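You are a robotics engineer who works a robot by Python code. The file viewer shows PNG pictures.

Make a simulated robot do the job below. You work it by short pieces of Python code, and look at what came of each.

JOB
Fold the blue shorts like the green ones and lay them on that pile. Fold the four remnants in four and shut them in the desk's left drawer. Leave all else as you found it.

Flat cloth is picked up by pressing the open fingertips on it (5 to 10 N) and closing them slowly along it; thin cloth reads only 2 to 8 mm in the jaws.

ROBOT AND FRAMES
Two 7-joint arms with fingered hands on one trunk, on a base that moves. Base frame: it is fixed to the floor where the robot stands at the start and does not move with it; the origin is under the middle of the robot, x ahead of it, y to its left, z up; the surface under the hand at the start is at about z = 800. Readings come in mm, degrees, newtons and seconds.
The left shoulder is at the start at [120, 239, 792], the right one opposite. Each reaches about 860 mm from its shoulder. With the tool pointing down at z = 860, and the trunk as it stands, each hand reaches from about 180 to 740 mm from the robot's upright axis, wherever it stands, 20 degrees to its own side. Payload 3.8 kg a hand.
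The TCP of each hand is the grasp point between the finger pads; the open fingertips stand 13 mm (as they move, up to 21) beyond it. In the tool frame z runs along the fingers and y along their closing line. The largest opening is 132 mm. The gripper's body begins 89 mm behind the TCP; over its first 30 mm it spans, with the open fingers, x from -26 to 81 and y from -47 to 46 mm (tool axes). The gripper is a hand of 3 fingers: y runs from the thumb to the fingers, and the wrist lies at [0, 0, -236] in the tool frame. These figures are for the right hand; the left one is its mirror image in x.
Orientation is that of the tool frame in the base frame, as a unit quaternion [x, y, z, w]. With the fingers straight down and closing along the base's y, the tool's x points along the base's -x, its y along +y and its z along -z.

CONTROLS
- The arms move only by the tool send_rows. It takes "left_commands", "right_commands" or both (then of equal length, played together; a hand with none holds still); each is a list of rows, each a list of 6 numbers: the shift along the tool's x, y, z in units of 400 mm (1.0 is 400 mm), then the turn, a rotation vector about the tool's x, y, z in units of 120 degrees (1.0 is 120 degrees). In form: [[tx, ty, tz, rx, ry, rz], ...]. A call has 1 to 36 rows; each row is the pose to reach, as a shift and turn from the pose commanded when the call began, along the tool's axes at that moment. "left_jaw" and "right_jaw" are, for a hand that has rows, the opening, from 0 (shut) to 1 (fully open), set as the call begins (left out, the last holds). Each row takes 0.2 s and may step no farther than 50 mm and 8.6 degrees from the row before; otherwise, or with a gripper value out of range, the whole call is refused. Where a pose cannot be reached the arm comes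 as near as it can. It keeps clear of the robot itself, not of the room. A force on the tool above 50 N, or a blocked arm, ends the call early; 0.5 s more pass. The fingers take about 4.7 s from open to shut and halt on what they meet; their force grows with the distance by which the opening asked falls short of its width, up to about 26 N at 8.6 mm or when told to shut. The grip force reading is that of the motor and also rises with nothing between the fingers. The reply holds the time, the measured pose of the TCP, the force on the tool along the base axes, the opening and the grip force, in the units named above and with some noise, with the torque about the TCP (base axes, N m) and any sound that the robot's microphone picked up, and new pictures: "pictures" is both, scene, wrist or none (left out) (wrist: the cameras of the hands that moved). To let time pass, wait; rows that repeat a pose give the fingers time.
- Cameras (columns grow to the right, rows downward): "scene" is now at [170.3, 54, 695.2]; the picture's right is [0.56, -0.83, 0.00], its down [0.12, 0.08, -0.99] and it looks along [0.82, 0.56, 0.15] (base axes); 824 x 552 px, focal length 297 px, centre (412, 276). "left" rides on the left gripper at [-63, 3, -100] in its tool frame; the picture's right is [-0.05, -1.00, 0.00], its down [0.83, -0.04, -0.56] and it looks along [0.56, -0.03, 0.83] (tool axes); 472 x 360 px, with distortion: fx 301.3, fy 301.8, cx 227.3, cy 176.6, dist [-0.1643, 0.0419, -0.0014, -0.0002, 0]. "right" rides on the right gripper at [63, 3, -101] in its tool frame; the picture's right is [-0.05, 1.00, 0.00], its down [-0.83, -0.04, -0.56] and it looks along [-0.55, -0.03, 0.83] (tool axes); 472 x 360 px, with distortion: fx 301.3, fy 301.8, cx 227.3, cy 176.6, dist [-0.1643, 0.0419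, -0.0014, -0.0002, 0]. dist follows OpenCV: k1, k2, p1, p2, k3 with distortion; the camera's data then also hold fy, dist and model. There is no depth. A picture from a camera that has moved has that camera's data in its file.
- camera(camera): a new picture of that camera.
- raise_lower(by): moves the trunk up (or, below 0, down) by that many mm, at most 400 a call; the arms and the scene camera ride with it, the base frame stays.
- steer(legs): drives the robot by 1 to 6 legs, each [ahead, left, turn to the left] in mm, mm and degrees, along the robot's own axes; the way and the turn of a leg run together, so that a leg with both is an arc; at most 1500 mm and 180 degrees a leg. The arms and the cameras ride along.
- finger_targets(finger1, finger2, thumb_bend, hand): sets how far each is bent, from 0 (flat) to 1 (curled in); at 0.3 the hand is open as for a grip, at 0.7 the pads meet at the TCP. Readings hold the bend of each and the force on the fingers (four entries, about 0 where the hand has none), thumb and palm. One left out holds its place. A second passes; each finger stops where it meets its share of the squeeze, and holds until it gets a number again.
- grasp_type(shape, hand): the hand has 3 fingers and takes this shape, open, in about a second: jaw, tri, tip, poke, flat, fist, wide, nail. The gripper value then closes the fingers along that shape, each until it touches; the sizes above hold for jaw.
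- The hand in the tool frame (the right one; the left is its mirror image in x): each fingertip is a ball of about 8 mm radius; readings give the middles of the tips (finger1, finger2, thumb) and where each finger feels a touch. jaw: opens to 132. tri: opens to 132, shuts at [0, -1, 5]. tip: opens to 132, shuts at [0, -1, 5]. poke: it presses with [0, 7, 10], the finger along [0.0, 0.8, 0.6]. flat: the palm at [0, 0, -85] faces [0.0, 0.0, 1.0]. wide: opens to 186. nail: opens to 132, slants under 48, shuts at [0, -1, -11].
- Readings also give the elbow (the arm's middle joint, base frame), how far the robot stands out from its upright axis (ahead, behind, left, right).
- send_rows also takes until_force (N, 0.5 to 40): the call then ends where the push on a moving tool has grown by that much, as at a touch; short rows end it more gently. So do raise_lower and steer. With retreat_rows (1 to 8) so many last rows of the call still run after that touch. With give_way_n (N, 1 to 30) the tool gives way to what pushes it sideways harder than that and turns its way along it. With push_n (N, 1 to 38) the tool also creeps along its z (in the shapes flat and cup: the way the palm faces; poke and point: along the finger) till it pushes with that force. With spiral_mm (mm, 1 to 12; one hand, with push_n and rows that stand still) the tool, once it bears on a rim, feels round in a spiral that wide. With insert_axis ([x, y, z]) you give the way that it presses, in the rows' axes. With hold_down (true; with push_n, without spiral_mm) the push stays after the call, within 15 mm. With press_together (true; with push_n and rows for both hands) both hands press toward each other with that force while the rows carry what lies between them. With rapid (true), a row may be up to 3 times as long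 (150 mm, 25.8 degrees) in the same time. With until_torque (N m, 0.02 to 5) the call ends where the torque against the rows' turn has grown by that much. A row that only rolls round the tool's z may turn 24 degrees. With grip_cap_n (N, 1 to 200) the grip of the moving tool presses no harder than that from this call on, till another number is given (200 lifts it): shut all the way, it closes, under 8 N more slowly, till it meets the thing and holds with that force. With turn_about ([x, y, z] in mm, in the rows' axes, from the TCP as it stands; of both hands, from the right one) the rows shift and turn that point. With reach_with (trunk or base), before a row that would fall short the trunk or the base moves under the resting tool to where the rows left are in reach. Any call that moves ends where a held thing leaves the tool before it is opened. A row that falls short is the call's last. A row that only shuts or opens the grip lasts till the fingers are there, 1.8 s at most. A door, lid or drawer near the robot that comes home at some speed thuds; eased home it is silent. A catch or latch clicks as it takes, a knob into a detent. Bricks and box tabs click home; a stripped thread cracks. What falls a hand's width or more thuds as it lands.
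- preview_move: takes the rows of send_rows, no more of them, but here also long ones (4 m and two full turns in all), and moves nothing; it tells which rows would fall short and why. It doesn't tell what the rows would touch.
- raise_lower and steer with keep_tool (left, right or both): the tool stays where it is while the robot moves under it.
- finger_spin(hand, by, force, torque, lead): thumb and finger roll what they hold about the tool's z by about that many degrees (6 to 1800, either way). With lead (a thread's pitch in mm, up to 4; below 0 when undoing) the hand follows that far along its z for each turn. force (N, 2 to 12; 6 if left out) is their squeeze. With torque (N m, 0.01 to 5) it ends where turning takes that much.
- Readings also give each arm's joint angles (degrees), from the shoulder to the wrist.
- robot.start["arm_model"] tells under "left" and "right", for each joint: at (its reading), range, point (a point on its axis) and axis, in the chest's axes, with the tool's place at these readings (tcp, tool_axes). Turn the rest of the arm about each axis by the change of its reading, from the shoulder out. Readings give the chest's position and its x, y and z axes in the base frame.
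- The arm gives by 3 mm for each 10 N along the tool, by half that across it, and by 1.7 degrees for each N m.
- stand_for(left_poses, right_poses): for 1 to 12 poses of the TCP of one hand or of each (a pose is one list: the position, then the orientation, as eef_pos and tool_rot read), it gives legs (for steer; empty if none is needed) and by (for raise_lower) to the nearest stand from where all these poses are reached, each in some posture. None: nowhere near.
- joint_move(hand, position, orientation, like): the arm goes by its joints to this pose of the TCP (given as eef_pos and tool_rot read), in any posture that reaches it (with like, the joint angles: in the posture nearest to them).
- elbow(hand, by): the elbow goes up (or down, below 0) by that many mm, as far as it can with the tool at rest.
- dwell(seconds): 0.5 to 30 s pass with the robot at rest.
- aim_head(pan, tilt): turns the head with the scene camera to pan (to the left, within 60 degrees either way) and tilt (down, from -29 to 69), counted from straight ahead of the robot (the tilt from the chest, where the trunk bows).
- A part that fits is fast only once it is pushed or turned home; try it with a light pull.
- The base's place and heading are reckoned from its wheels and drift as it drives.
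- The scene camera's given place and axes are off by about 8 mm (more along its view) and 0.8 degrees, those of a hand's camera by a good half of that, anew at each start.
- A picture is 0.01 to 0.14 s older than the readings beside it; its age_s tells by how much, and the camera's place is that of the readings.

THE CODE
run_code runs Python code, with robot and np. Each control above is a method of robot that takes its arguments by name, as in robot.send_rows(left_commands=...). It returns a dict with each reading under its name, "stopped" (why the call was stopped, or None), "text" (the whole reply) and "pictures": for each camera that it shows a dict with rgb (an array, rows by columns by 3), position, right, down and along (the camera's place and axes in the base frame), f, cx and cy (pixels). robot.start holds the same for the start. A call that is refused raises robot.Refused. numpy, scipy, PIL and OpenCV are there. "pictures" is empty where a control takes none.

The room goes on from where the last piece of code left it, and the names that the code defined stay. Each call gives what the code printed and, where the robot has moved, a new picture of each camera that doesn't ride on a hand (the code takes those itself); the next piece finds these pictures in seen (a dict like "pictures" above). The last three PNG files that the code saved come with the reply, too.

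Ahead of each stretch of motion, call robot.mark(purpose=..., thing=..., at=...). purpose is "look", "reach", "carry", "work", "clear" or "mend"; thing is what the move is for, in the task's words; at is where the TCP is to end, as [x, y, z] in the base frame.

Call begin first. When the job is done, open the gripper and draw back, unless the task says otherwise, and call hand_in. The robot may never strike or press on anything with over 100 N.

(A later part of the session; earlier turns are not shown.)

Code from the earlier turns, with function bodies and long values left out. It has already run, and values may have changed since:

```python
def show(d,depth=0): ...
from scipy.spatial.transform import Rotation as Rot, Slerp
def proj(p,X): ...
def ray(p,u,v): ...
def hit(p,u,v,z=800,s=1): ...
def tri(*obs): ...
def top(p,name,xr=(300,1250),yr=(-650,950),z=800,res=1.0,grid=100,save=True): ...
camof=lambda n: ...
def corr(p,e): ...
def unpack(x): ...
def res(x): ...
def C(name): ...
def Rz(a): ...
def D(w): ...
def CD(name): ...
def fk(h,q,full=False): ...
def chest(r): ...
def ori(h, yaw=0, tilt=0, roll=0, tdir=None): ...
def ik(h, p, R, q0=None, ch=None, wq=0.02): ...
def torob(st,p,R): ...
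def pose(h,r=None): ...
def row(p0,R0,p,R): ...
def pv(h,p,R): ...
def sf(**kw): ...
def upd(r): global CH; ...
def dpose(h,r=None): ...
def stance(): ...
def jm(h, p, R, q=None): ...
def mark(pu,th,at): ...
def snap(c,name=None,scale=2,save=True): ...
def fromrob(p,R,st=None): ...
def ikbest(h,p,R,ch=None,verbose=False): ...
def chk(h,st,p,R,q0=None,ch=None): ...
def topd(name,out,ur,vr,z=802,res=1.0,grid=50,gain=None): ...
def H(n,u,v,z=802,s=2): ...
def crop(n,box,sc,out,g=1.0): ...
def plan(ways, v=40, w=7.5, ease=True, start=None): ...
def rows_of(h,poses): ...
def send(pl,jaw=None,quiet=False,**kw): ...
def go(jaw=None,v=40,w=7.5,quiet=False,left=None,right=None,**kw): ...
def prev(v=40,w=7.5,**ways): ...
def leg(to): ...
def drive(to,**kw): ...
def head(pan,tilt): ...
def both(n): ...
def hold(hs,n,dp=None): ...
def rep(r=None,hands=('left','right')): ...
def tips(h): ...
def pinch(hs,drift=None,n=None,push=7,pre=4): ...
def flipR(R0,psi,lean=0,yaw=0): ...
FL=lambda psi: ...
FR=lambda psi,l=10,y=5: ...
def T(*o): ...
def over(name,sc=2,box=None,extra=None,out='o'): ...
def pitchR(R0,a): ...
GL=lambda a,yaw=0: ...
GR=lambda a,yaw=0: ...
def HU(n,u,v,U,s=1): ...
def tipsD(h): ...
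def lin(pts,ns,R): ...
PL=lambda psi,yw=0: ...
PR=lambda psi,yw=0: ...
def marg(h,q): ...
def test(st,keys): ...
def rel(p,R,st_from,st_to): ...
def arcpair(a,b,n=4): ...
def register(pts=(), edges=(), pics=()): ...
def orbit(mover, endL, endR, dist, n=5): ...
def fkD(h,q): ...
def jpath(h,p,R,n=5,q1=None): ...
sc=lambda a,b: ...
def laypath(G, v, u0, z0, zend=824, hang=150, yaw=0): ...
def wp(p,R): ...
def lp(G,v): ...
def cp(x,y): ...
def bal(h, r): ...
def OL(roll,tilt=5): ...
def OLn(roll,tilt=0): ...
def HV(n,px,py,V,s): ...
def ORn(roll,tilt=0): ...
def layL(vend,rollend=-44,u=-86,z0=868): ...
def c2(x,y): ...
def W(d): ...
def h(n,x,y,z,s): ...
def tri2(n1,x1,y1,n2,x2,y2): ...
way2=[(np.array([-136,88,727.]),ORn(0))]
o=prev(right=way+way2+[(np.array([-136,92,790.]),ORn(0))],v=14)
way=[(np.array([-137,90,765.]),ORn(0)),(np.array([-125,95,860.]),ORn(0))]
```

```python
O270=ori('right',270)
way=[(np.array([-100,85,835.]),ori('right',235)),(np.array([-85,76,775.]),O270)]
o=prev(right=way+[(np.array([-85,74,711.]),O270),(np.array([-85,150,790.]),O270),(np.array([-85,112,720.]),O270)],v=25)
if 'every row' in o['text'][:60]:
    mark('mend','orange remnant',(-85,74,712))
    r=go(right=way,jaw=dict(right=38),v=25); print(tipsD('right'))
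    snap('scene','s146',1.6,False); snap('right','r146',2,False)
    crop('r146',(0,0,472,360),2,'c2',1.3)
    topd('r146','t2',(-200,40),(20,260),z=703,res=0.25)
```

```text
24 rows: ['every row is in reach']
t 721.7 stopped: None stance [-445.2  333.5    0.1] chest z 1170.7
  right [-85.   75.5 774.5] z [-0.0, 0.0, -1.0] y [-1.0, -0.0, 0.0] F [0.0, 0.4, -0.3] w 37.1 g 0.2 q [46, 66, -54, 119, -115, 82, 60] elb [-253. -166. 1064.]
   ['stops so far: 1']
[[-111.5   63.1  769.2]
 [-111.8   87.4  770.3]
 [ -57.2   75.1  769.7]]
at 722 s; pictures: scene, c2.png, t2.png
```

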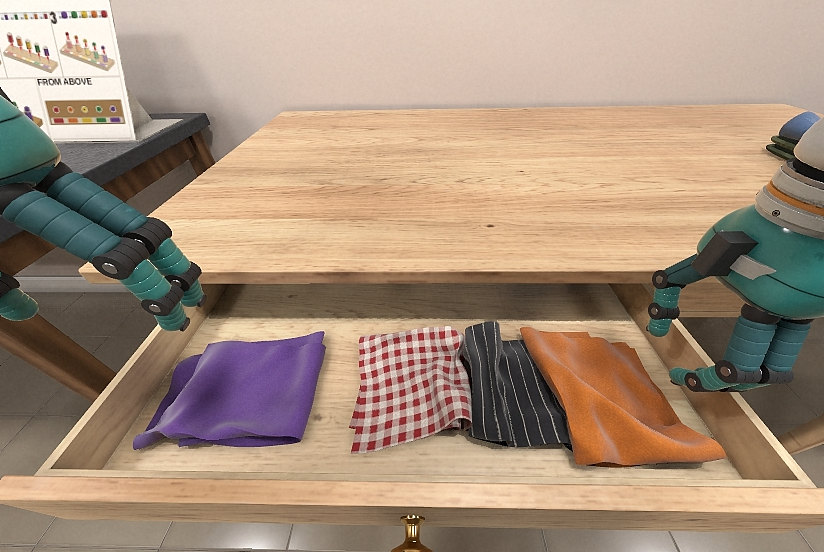

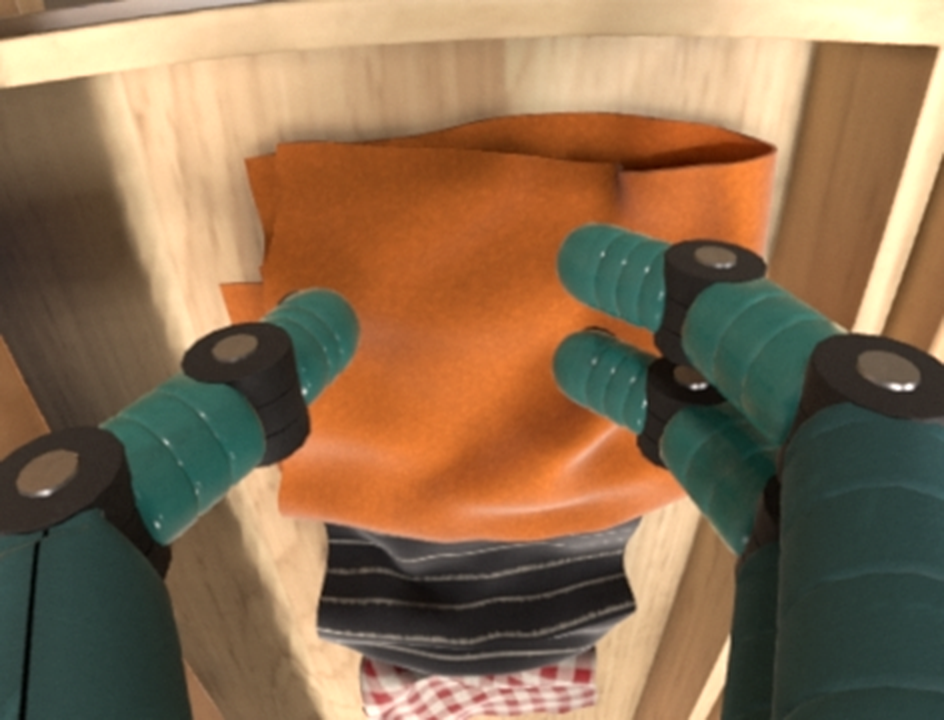

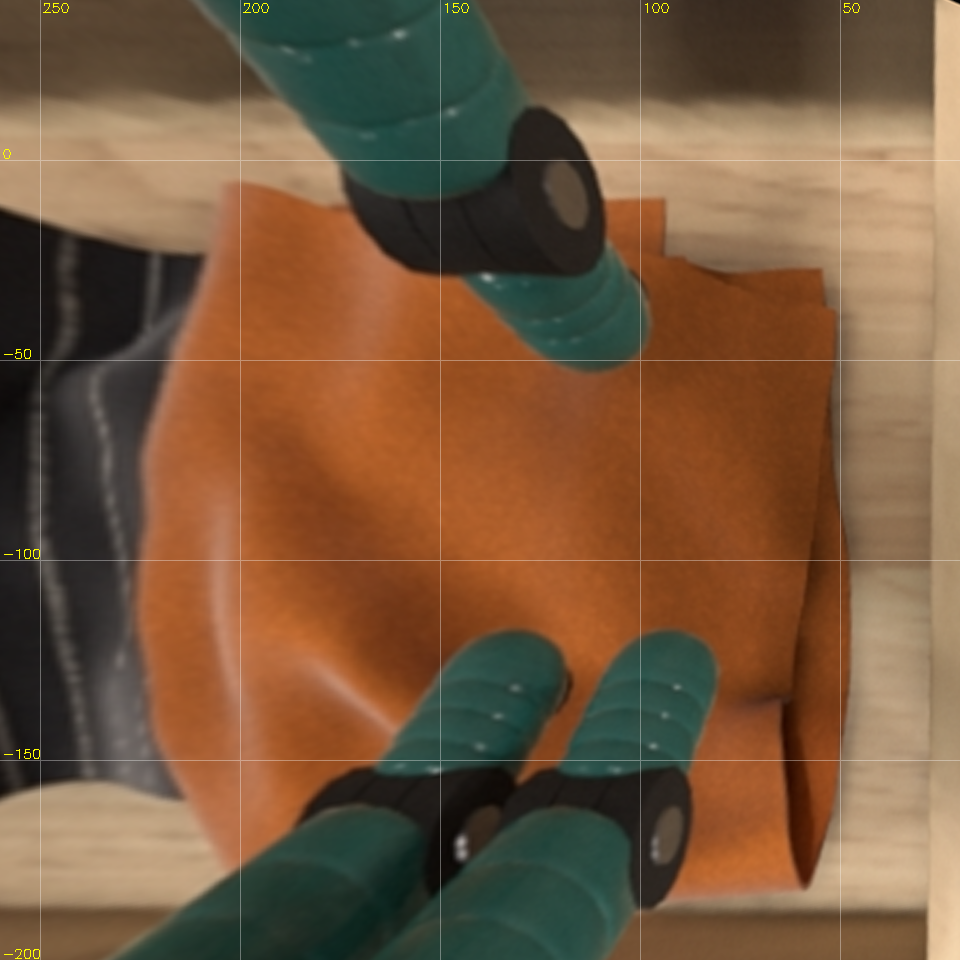

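```python
r=go(right=[(np.array([-78,67,716.]),O270)],v=16,quiet=True)
r=send(hold(['right'],4),push_n=7); print(tipsD('right'))
snap('right','r147a',2,False)
r=send(hold(['right'],10,dict(right=[8,0,0])),jaw=dict(right=0),push_n=7); print(tipsD('right'))
snap('scene','s147',1.6,False); snap('right','r147',2,False)
crop('r147a',(0,0,472,360),2,'c3',1.3)
crop('r147',(0,0,472,360),2,'c2',1.3)
crop('s147',(500,305,750,485),4,'c1',1.2)
```

```text
t 724.2 stopped: None stance [-445.2  333.5    0.1] chest z 1170.8
  right [-77.6  67.5 710.2] z [0.0, 0.0, -1.0] y [-1.0, 0.0, -0.0] F [-0.9, -0.6, 7.9] w 38.1 g 0.0 q [42, 62, -58, 110, -121, 76, 56] elb [-258. -156. 1033.]
   ['stops so far: 1']
[[-104.2   55.2  704.7]
 [-104.4   79.5  705.8]
 [ -49.8   67.   705.5]]
t 729.0 stopped: None stance [-445.2  333.5    0.1] chest z 1170.6
  right [-69.9  67.3 709.9] z [0.0, -0.0, -1.0] y [-1.0, 0.0, -0.0] F [-2.2, 0.4, 7.0] w 0.0 g 25.3 q [43, 61, -58, 109, -121, 76, 56] elb [-254. -152. 1032.]
   ['stops so far: 1']
[[-74.6  55.2 704.1]
 [-75.   78.7 706.4]
 [-62.3  67.5 705.7]]
at 729 s; pictures: scene, c3.png, c2.png, c1.png
```

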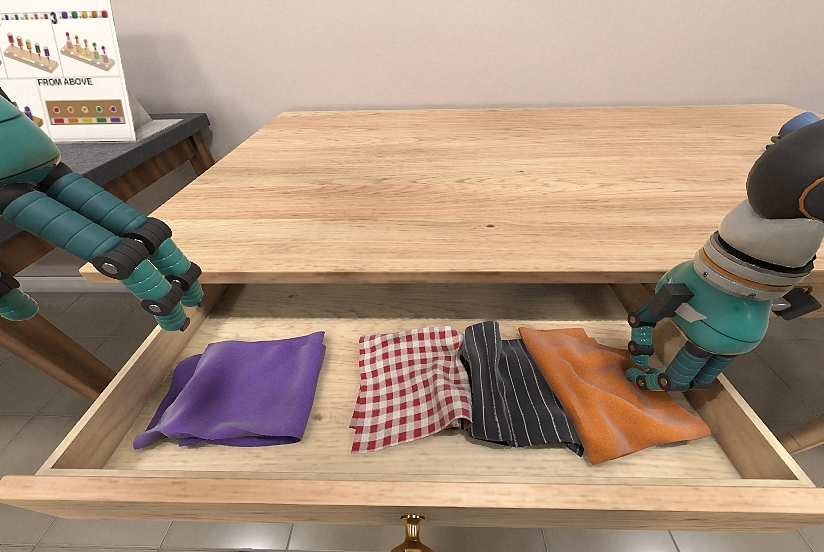

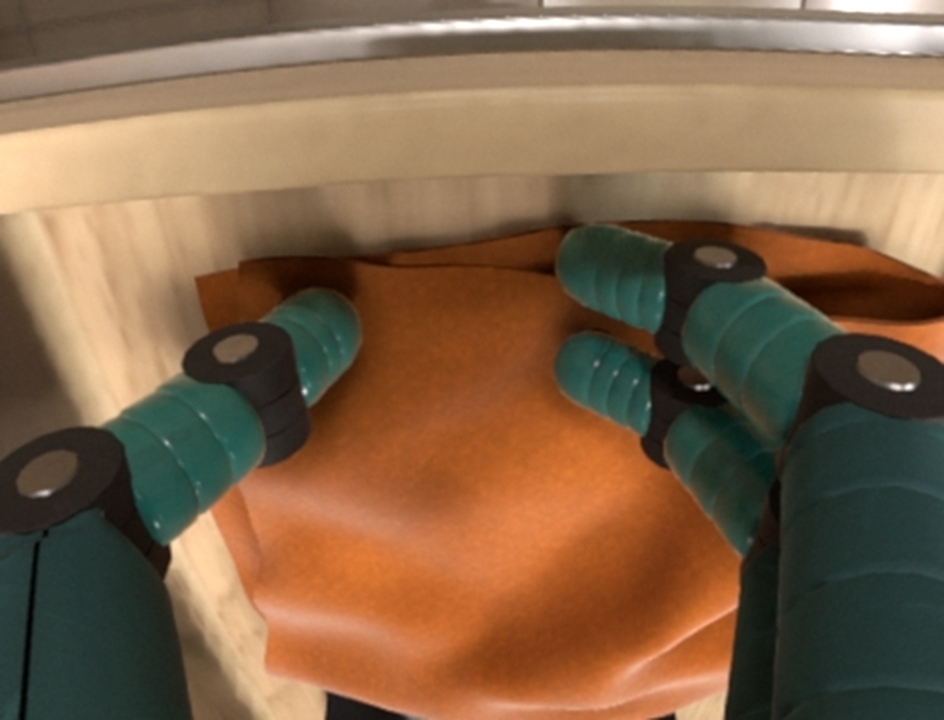

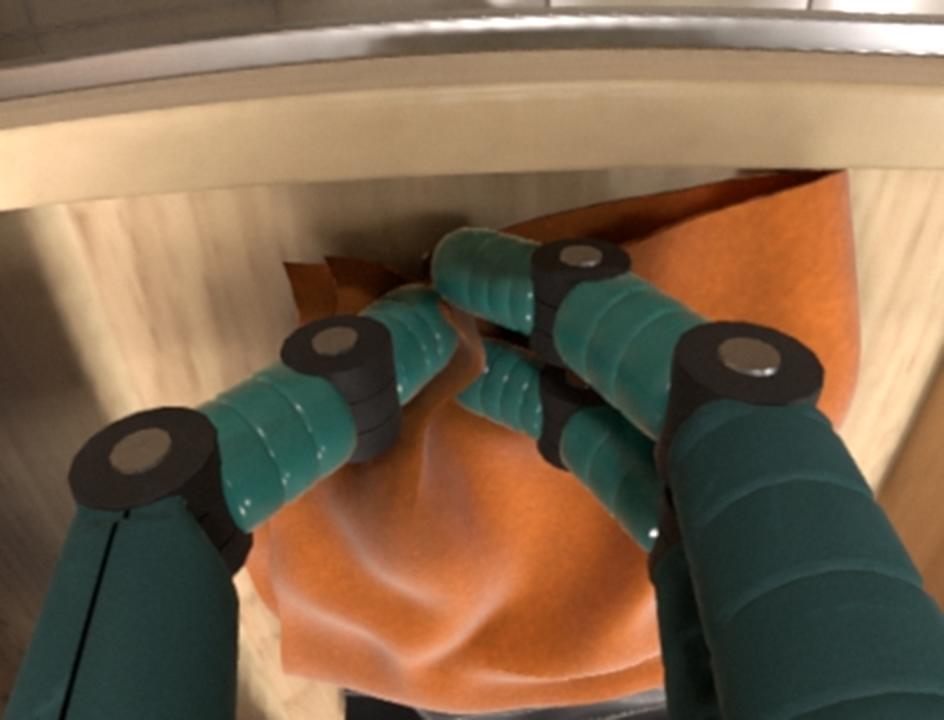

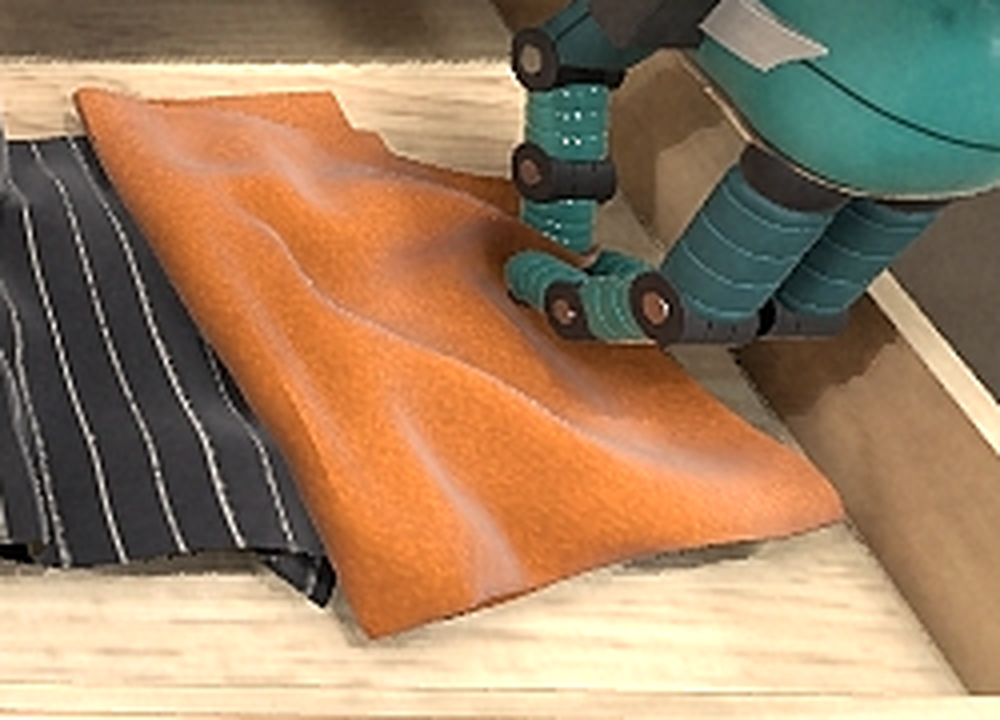

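```python
mark('mend','orange remnant',(-70,112,765))
r=go(right=[(np.array([-70,74,735.]),O270),(np.array([-70,112,765.]),O270)],v=10); print(tipsD('right'))
snap('scene','s148',1.6,False); snap('right','r148',2,False)
crop('r148',(0,0,472,360),2,'c2',1.3)
crop('s148',(480,280,750,485),4,'c1',1.2)
```

```text
t 731.5 stopped: None stance [-445.2  333.5    0.1] chest z 1170.5
  right [-69.7 111.9 762.1] z [0.0, -0.0, -1.0] y [-1.0, 0.0, -0.0] F [-0.3, 0.3, -0.7] w 0.0 g 25.9 q [49, 58, -56, 115, -118, 85, 63] elb [-228. -138. 1038.]
   ['stops so far: 1']
[[-74.4  99.7 756.3]
 [-74.8 123.2 758.5]
 [-62.1 112.  757.9]]
at 732 s; pictures: scene, c2.png, c1.png
```

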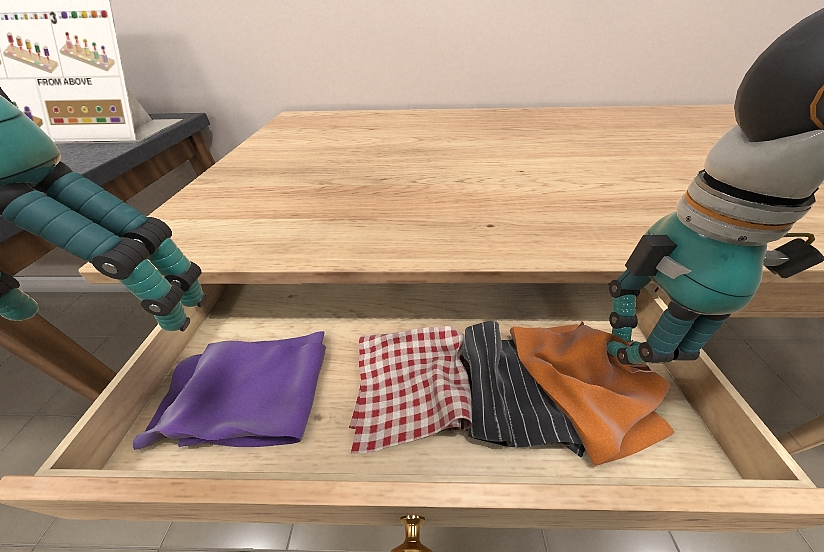

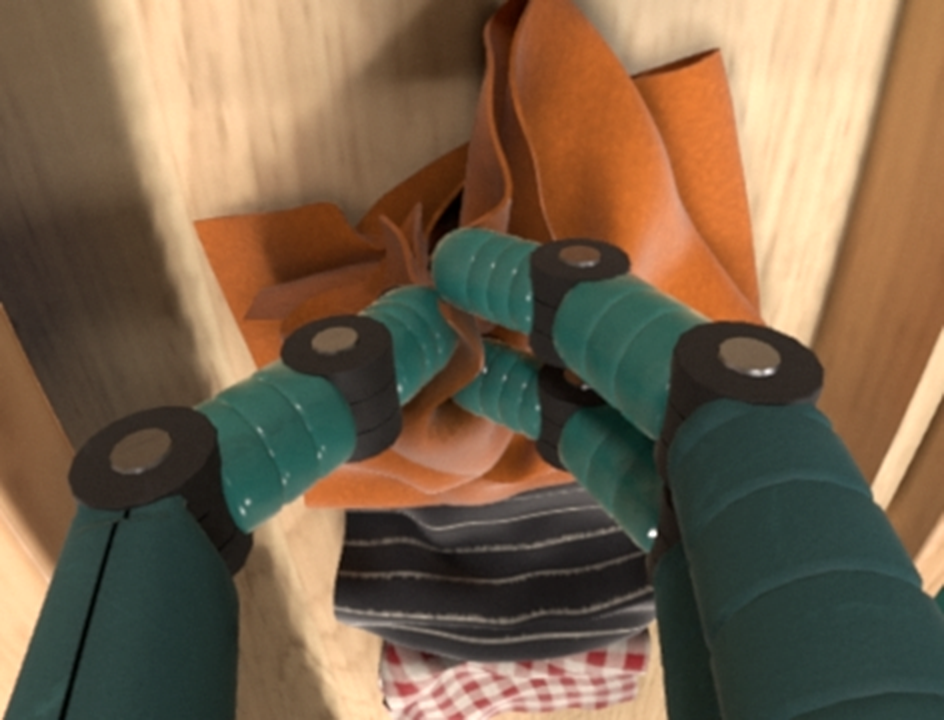

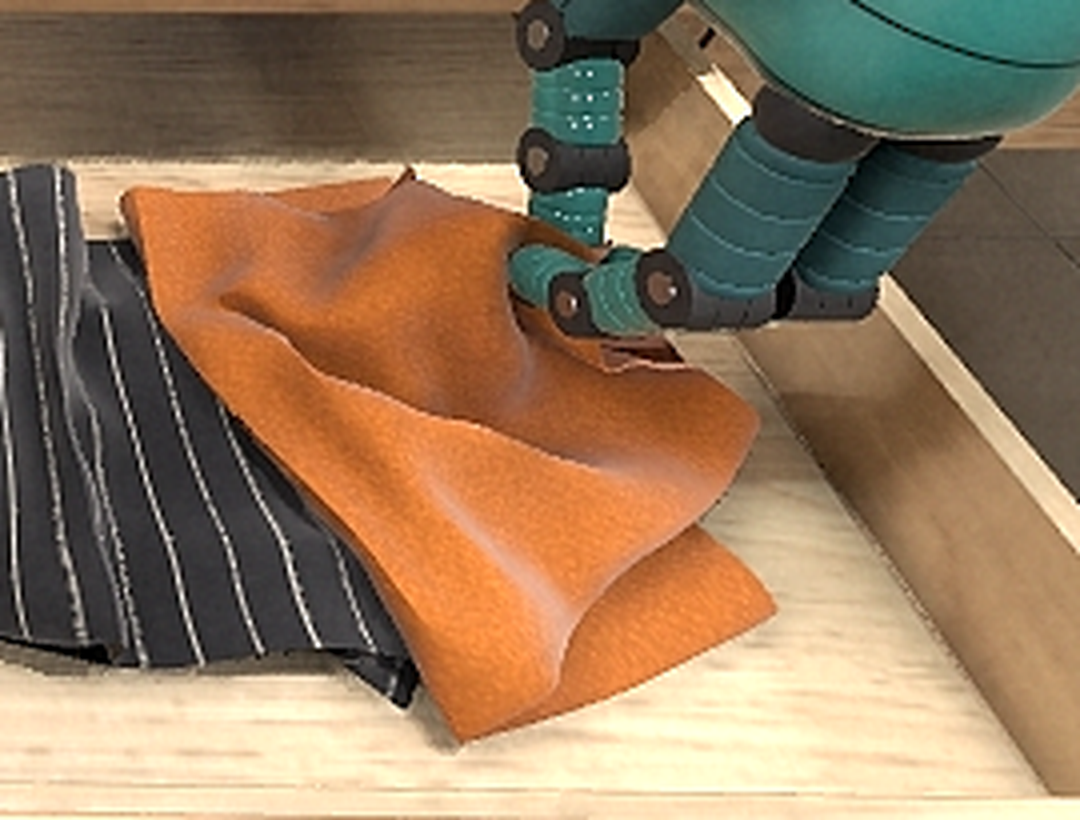

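```python
print([np.round(H('r148',x,y,700,2)[:2]).tolist() for x,y in [(195,220),(330,204),(718,48),(635,75)]])
way=[(np.array([-74,150,790.]),O270),(np.array([-78,200,795.]),O270)]
o=prev(right=way,v=12)
if 'every row' in o['text'][:60]:
    mark('mend','orange remnant',(-78,200,795))
    r=go(right=way,v=12)
    snap('scene','s149',1.6,False); snap('right','r149',2,False)
    crop('r149',(0,0,472,360),2,'c2',1.3)
    crop('s149',(440,270,720,485),4,'c1',1.2)
```

```text
[[4.0, 104.0], [-36.0, 103.0], [-140.0, 66.0], [-119.0, 72.0]]
10 rows: ['every row is in reach']
t 734.0 stopped: None stance [-445.2  333.5    0.1] chest z 1170.5
  right [-78.  200.3 795.3] z [0.0, 0.0, -1.0] y [-1.0, 0.0, -0.0] F [-0.1, 0.4, -0.5] w 0.0 g 25.8 q [56, 47, -58, 117, -118, 94, 75] elb [-183.  -80. 1022.]
   ['stops so far: 1']
at 734 s; pictures: scene, c2.png, c1.png
```

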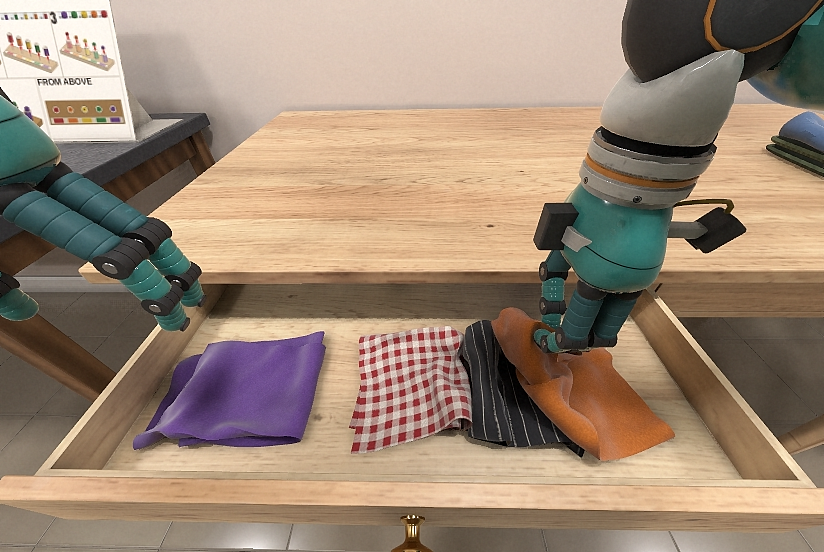

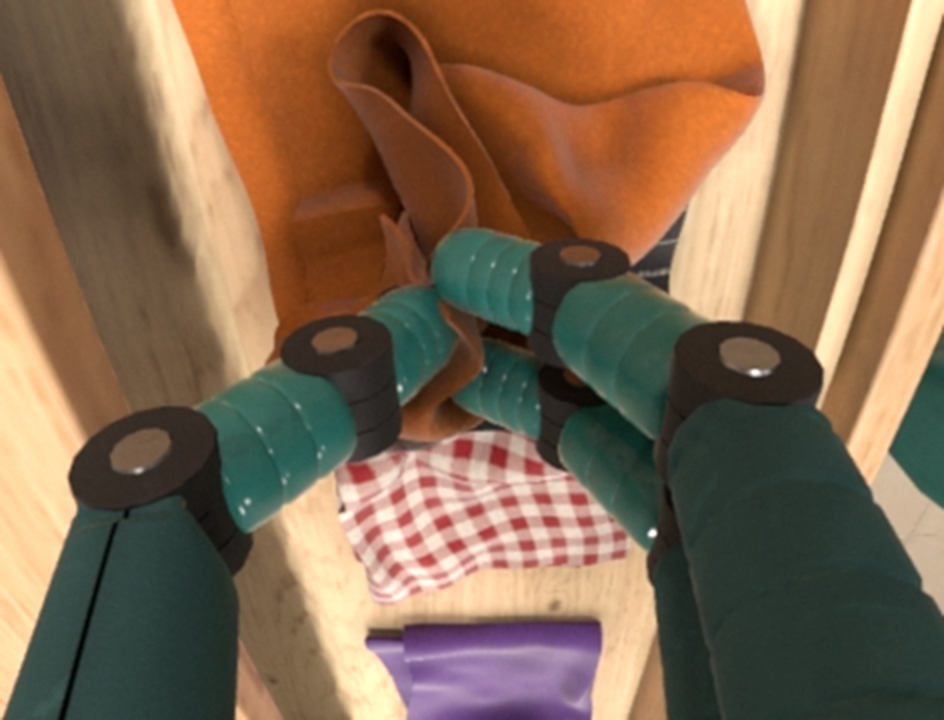

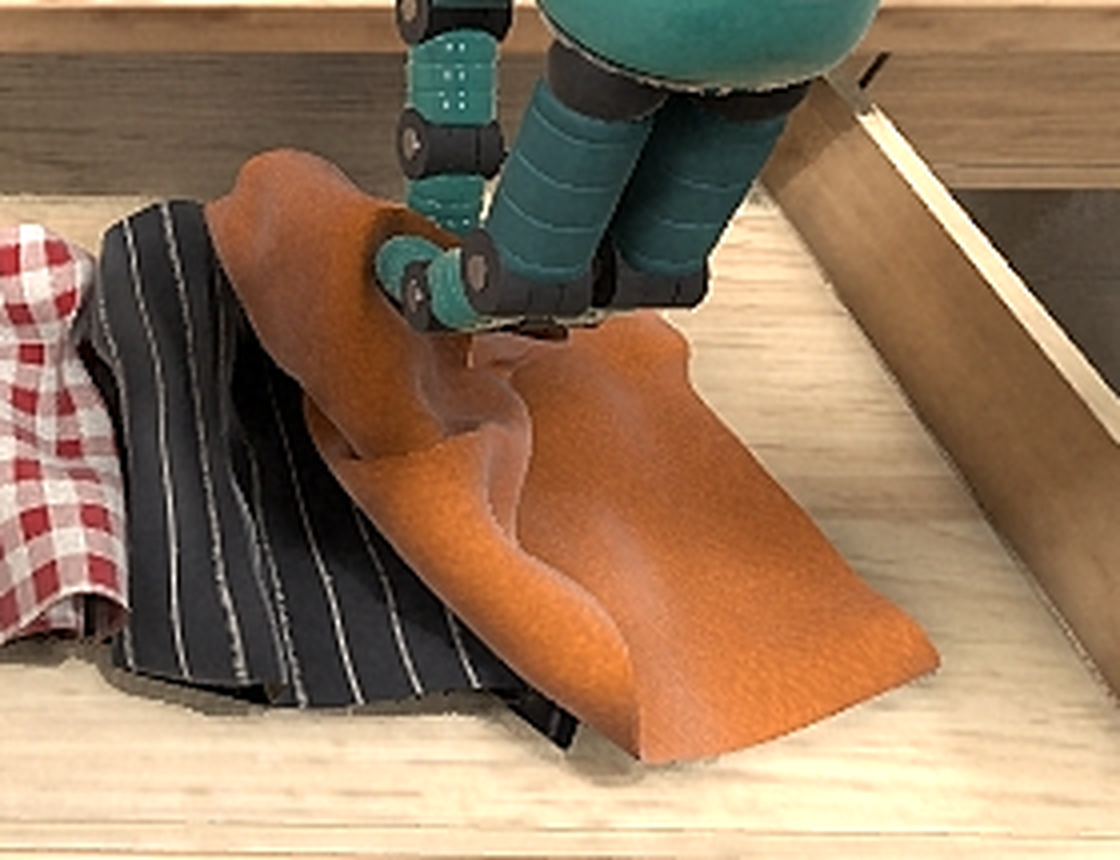

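```python
O270t=Rot.from_euler('y',-10,degrees=True)*O270
print(O270t.apply([0,0,1]))
way=[(np.array([-66,150,800.]),O270),(np.array([-56,108,778.]),O270t)]
o=prev(right=way+[(np.array([-54,104,716.]),O270t)],v=12)
if 'every row' in o['text'][:60]:
    mark('mend','orange remnant',(-56,108,778))
    r=go(right=way,v=12)
    snap('scene','s150',1.6,False); snap('right','r150',2,False)
    crop('r150',(0,0,472,360),2,'c2',1.3)
    crop('s150',(440,270,720,485),4,'c1',1.2)
```

```text
[ 0.2 -0.  -1. ]
15 rows: ['every row is in reach']
t 736.4 stopped: None stance [-445.2  333.5    0.1] chest z 1170.5
  right [-56.3 107.7 777.6] z [0.17, 0.0, -0.99] y [-0.99, 0.0, -0.17] F [-0.4, 0.6, -0.8] w 0.0 g 25.8 q [46, 62, -54, 122, -126, 82, 66] elb [-243. -151. 1045.]
   ['stops so far: 1']
at 737 s; pictures: scene, c2.png, c1.png
```

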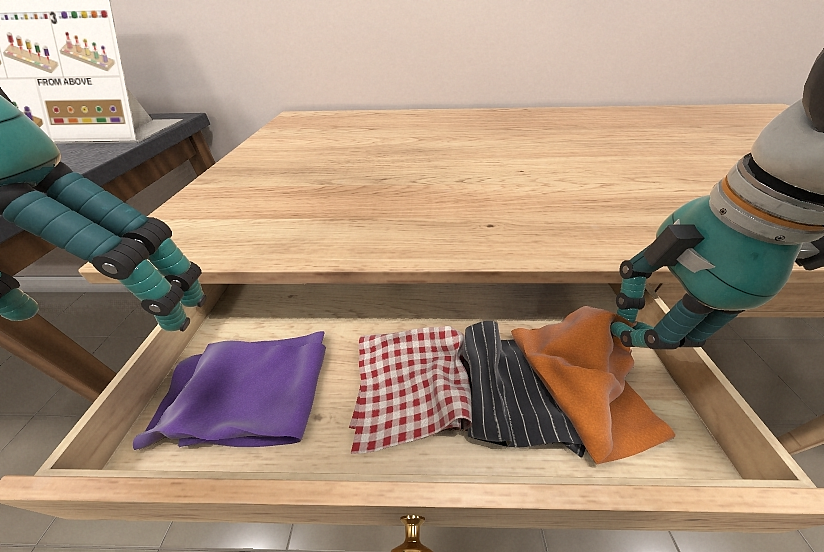

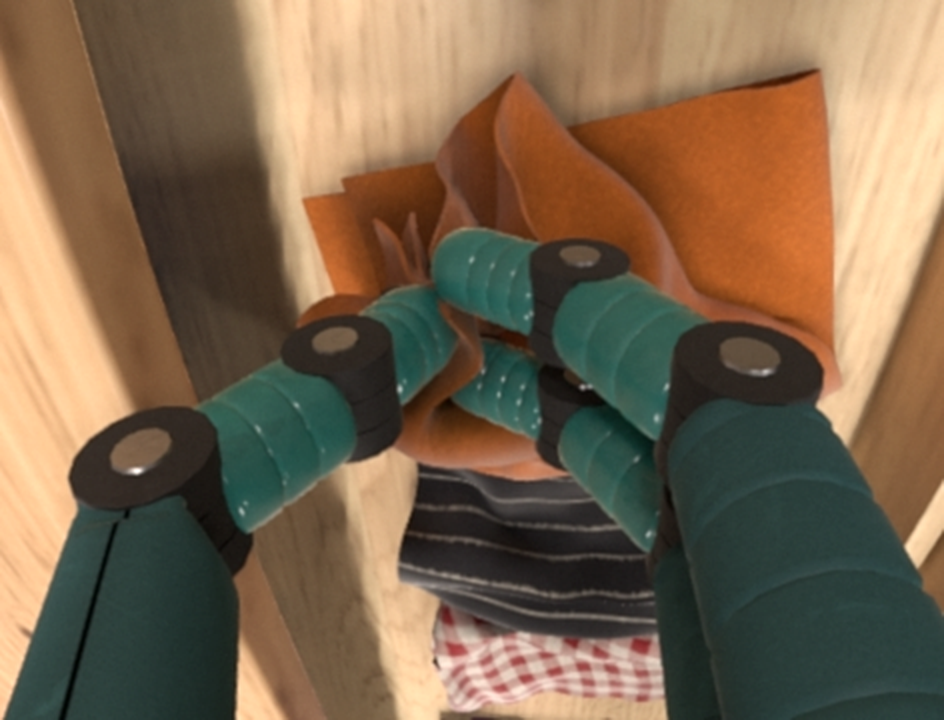

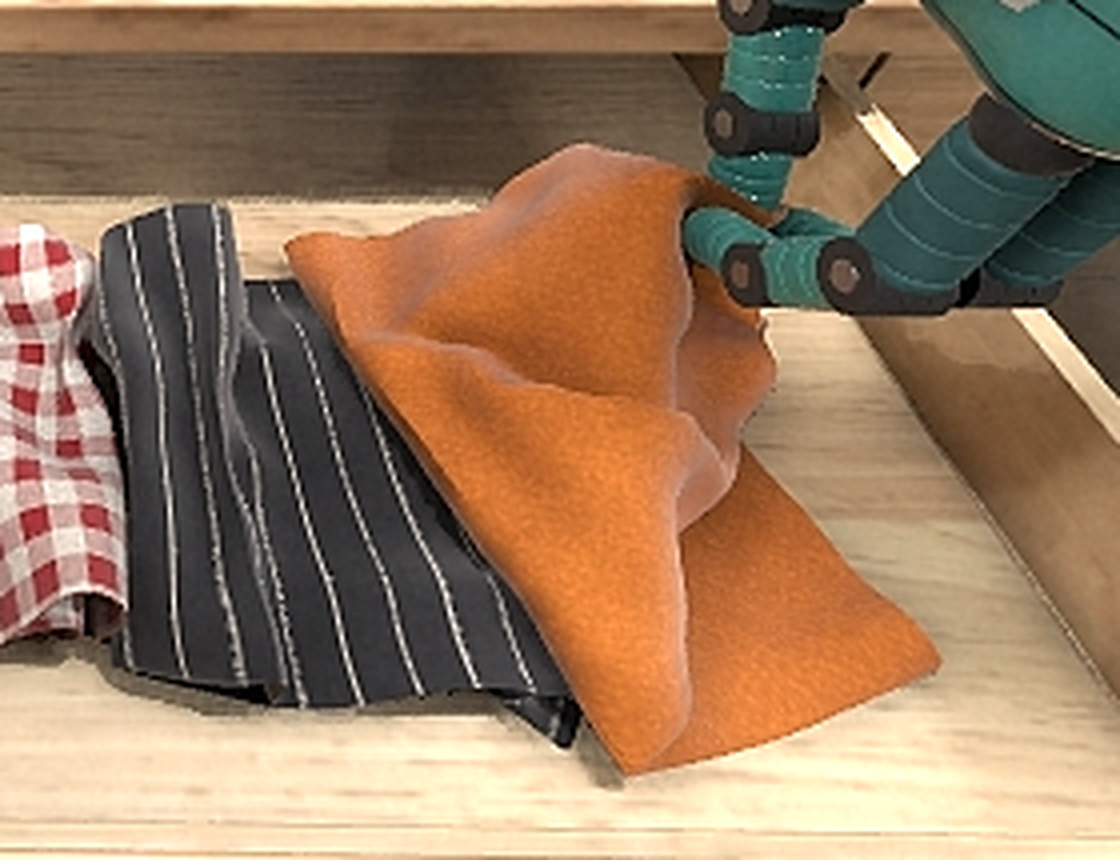

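```python
for xy in [(775,375),(760,410),(735,465)]:
    print(xy,tri2('s150',440+xy[0]/4,270+xy[1]/4,'r150',515/2,75/2))
print('kink',tri2('s150',440+690/4,270+415/4,'r150',665/2,235/2),tri2('s150',440+680/4,270+520/4,'r150',690/2,290/2))
print('148',tri2('s148',480+755/4,280+420/4,'r148',535/2,-10/2))
print('fold near',H('s150',440+628/4,270+773/4,702,1),'fold far',H('s150',440+285/4,270+245/4,712,1))
print([np.round(H('r150',x,y,700,2)[:2]).tolist() for x,y in [(304,200),(343,180),(820,70),(838,390)]])
crop('r150',(130,10,430,210),3.6,'c2',1.3)
crop('s150',(560,300,690,430),8,'c1',1.3)
```

```text
(775, 375) (array([-61.,  71., 707.]), 2.8)
(760, 410) (array([-63.,  72., 693.]), 0.2)
(735, 465) (array([-64.,  73., 669.]), 4.0)
kink (array([-94., 112., 727.]), 12.0) (array([-112.,  127.,  717.]), 3.3)
148 (array([-91.,  52., 714.]), 1.3)
fold near [-163.9  161.7  702. ] fold far [-13.  210.2 712. ]
[[5.0, 106.0], [-9.0, 100.0], [-144.0, 67.0], [-177.0, 171.0]]
at 737 s; pictures: c2.png, c1.png
```

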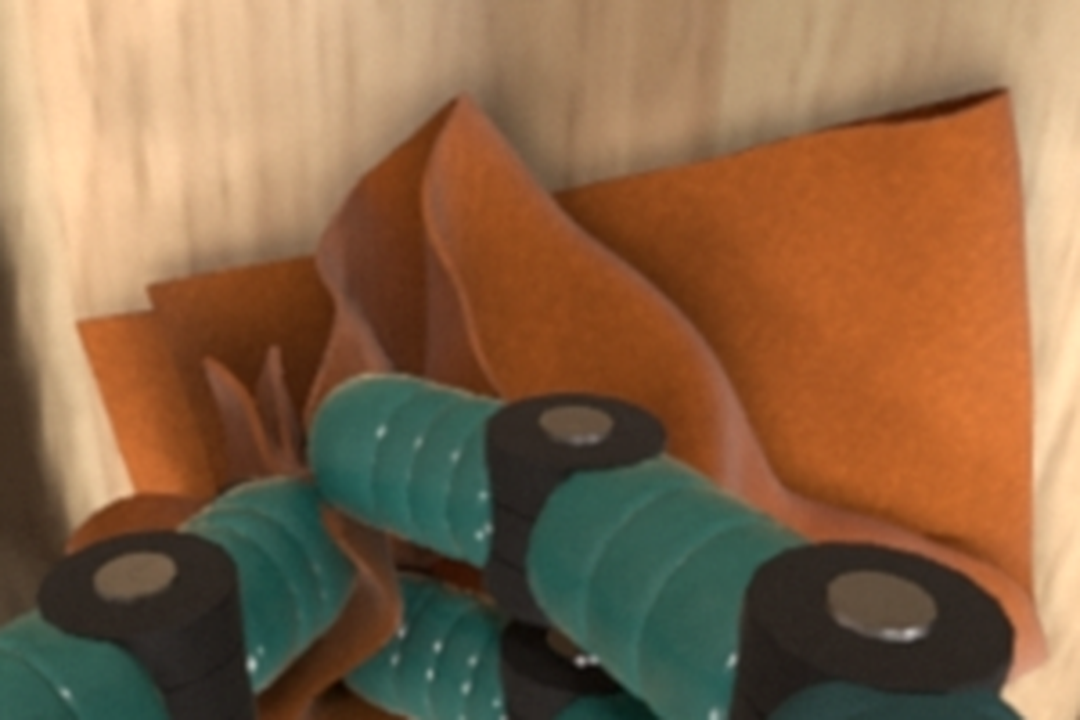

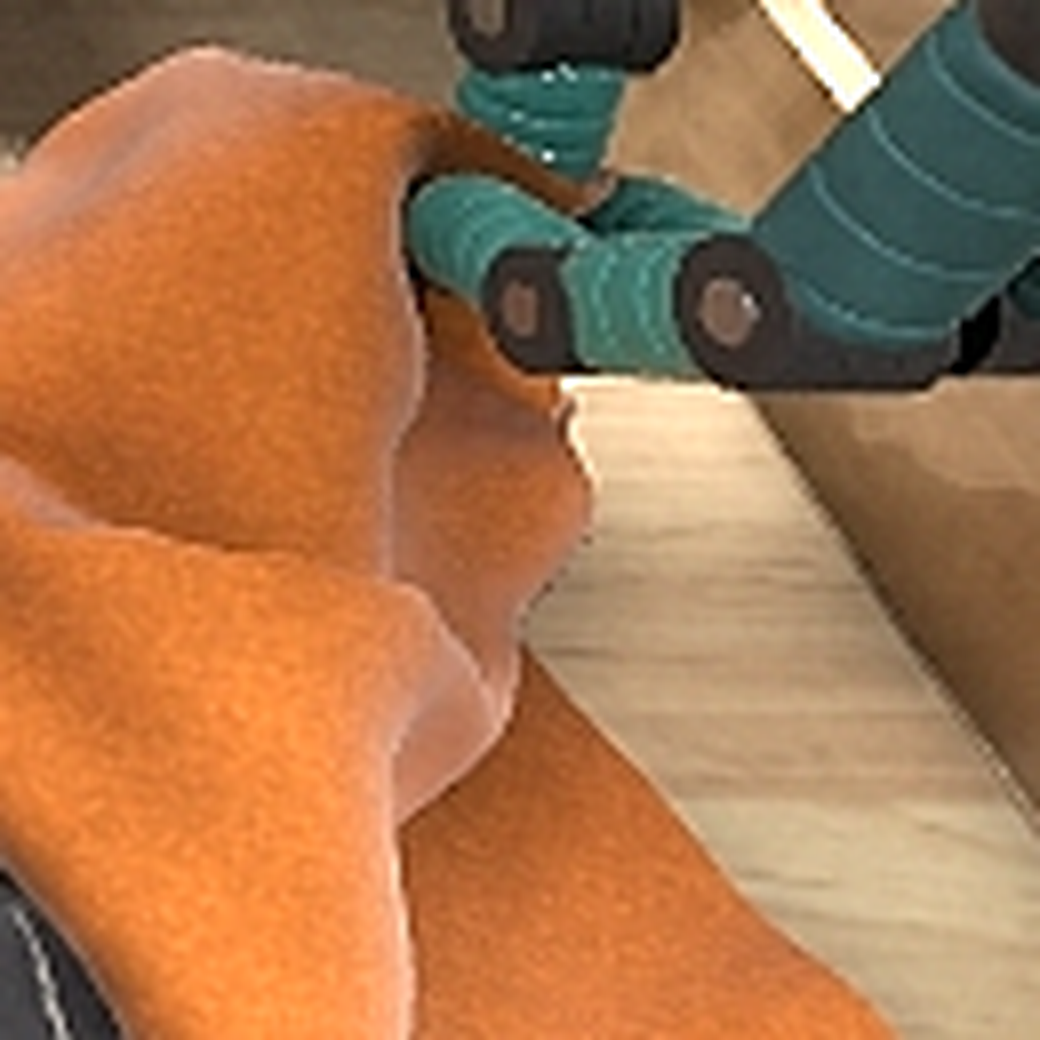

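```python
way=[(np.array([-52,126,752.]),O270t),(np.array([-52,116,730.]),O270t)]
mark('mend','orange remnant',(-52,116,730))
r=go(right=way,v=8)
snap('scene','s151',1.6,False); snap('right','r151',2,False)
crop('r151',(0,0,472,360),2,'c2',1.3)
crop('s151',(440,270,720,485),4,'c1',1.2)
```

```text
t 738.7 stopped: None stance [-445.2  333.5    0.1] chest z 1170.5
  right [-52.  116.2 729.6] z [0.17, -0.0, -0.99] y [-0.99, -0.0, -0.17] F [-0.2, 0.3, -0.2] w 0.0 g 26.2 q [44, 57, -58, 115, -132, 78, 65] elb [-244. -136. 1017.]
   ['stops so far: 1']
at 739 s; pictures: scene, c2.png, c1.png
```

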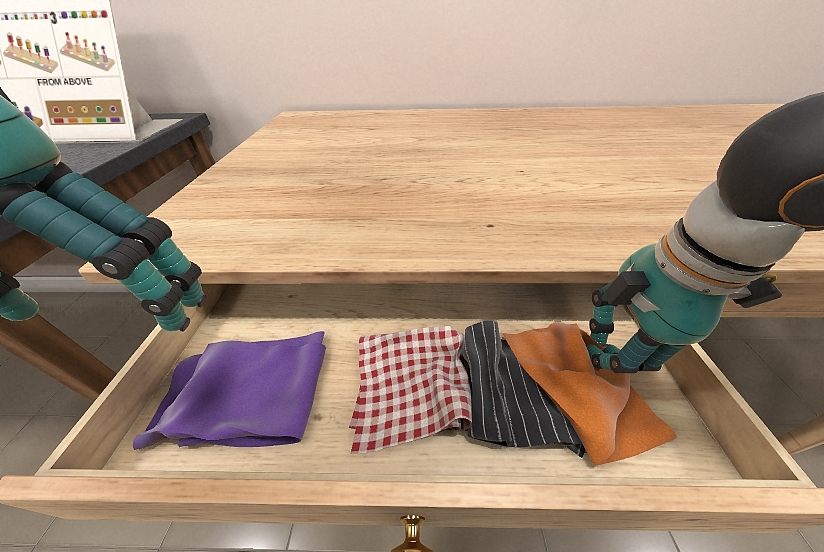

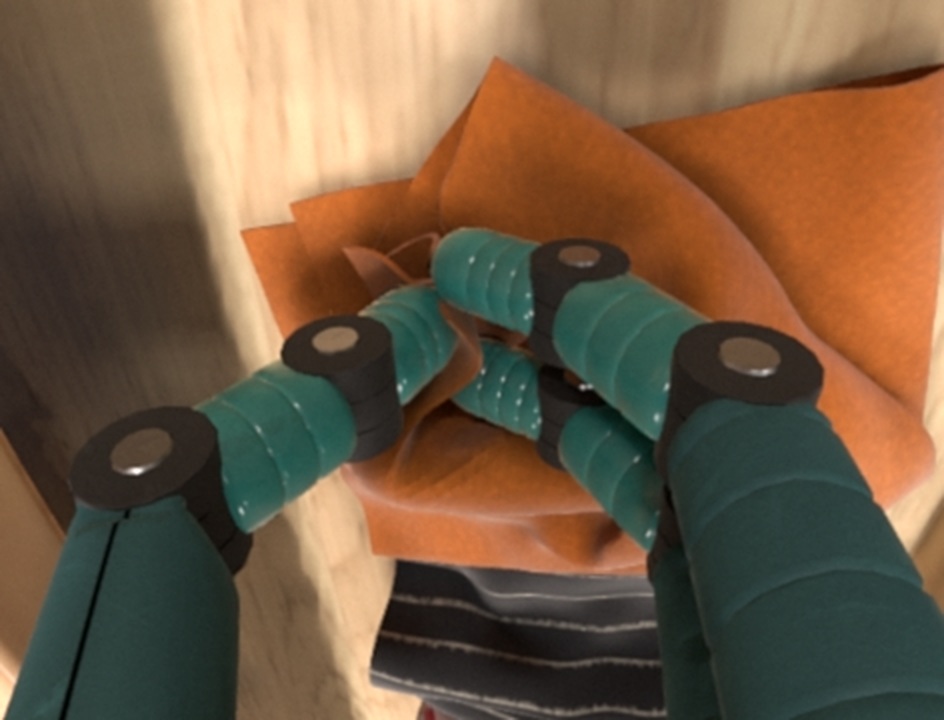

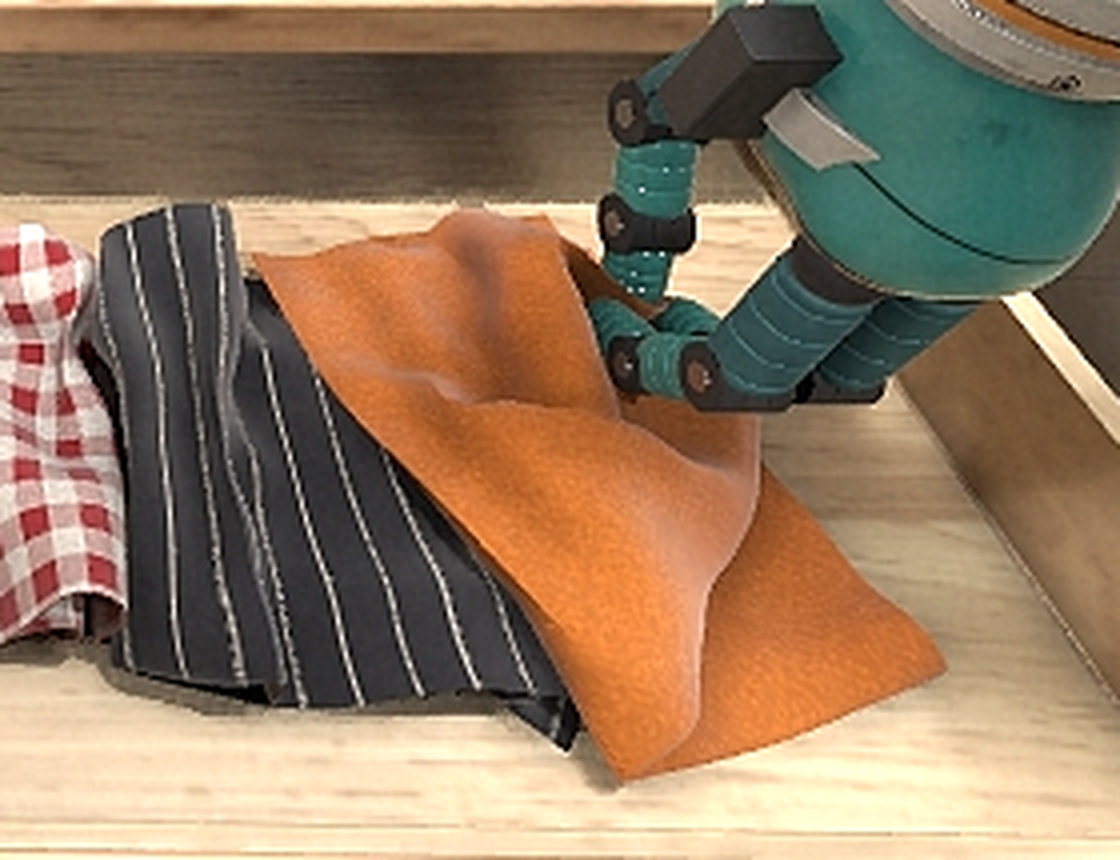

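```python
O270u=Rot.from_euler('y',-18,degrees=True)*O270
way=[(np.array([-42,113,722.]),O270u)]
o=prev(right=way+[(np.array([-50,108,724.]),O270u),(np.array([-66,95,760.]),O270u),(np.array([-85,80,785.]),O270)],v=10)
if 'every row' in o['text'][:60]:
    r=go(right=way,v=6,w=3,until_force=6)
    mark('clear','orange remnant',(-85,80,785))
    r=send({'right':lin([dpose('right')[0],[-49,112,725]],[6],O270u)},jaw=dict(right=28),quiet=True)
    snap('right','r152a',2,False)
    r=go(right=[(np.array([-56,100,745.]),O270u),(np.array([-70,88,770.]),O270t),(np.array([-85,80,785.]),O270)],v=12,w=5)
    snap('scene','s152',1.6,False); snap('right','r152',2,False)
    crop('r152a',(0,0,472,360),2,'c3',1.3)
    crop('r152',(0,0,472,360),2,'c2',1.3)
    crop('s152',(440,270,720,485),4,'c1',1.2)
```

```text
12 rows: ['every row is in reach']
t 740.2 stopped: None stance [-445.2  333.5    0.1] chest z 1171.5
  right [-41.6 112.6 722.3] z [0.31, -0.0, -0.95] y [-0.95, -0.0, -0.31] F [-0.7, -0.1, -0.3] w 0.0 g 25.4 q [41, 57, -60, 117, -144, 74, 69] elb [-257. -141. 1013.]
   ['stops so far: 1']
t 744.0 stopped: None stance [-445.2  333.5    0.1] chest z 1171.5
  right [-84.9  80.1 785. ] z [0.0, 0.0, -1.0] y [-1.0, -0.0, -0.0] F [-0.3, 0.3, -0.5] w 28.2 g 0.1 q [47, 66, -54, 120, -114, 84, 62] elb [-251. -166. 1066.]
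   ['stops so far: 1']
at 744 s; pictures: scene, c3.png, c2.png, c1.png
```

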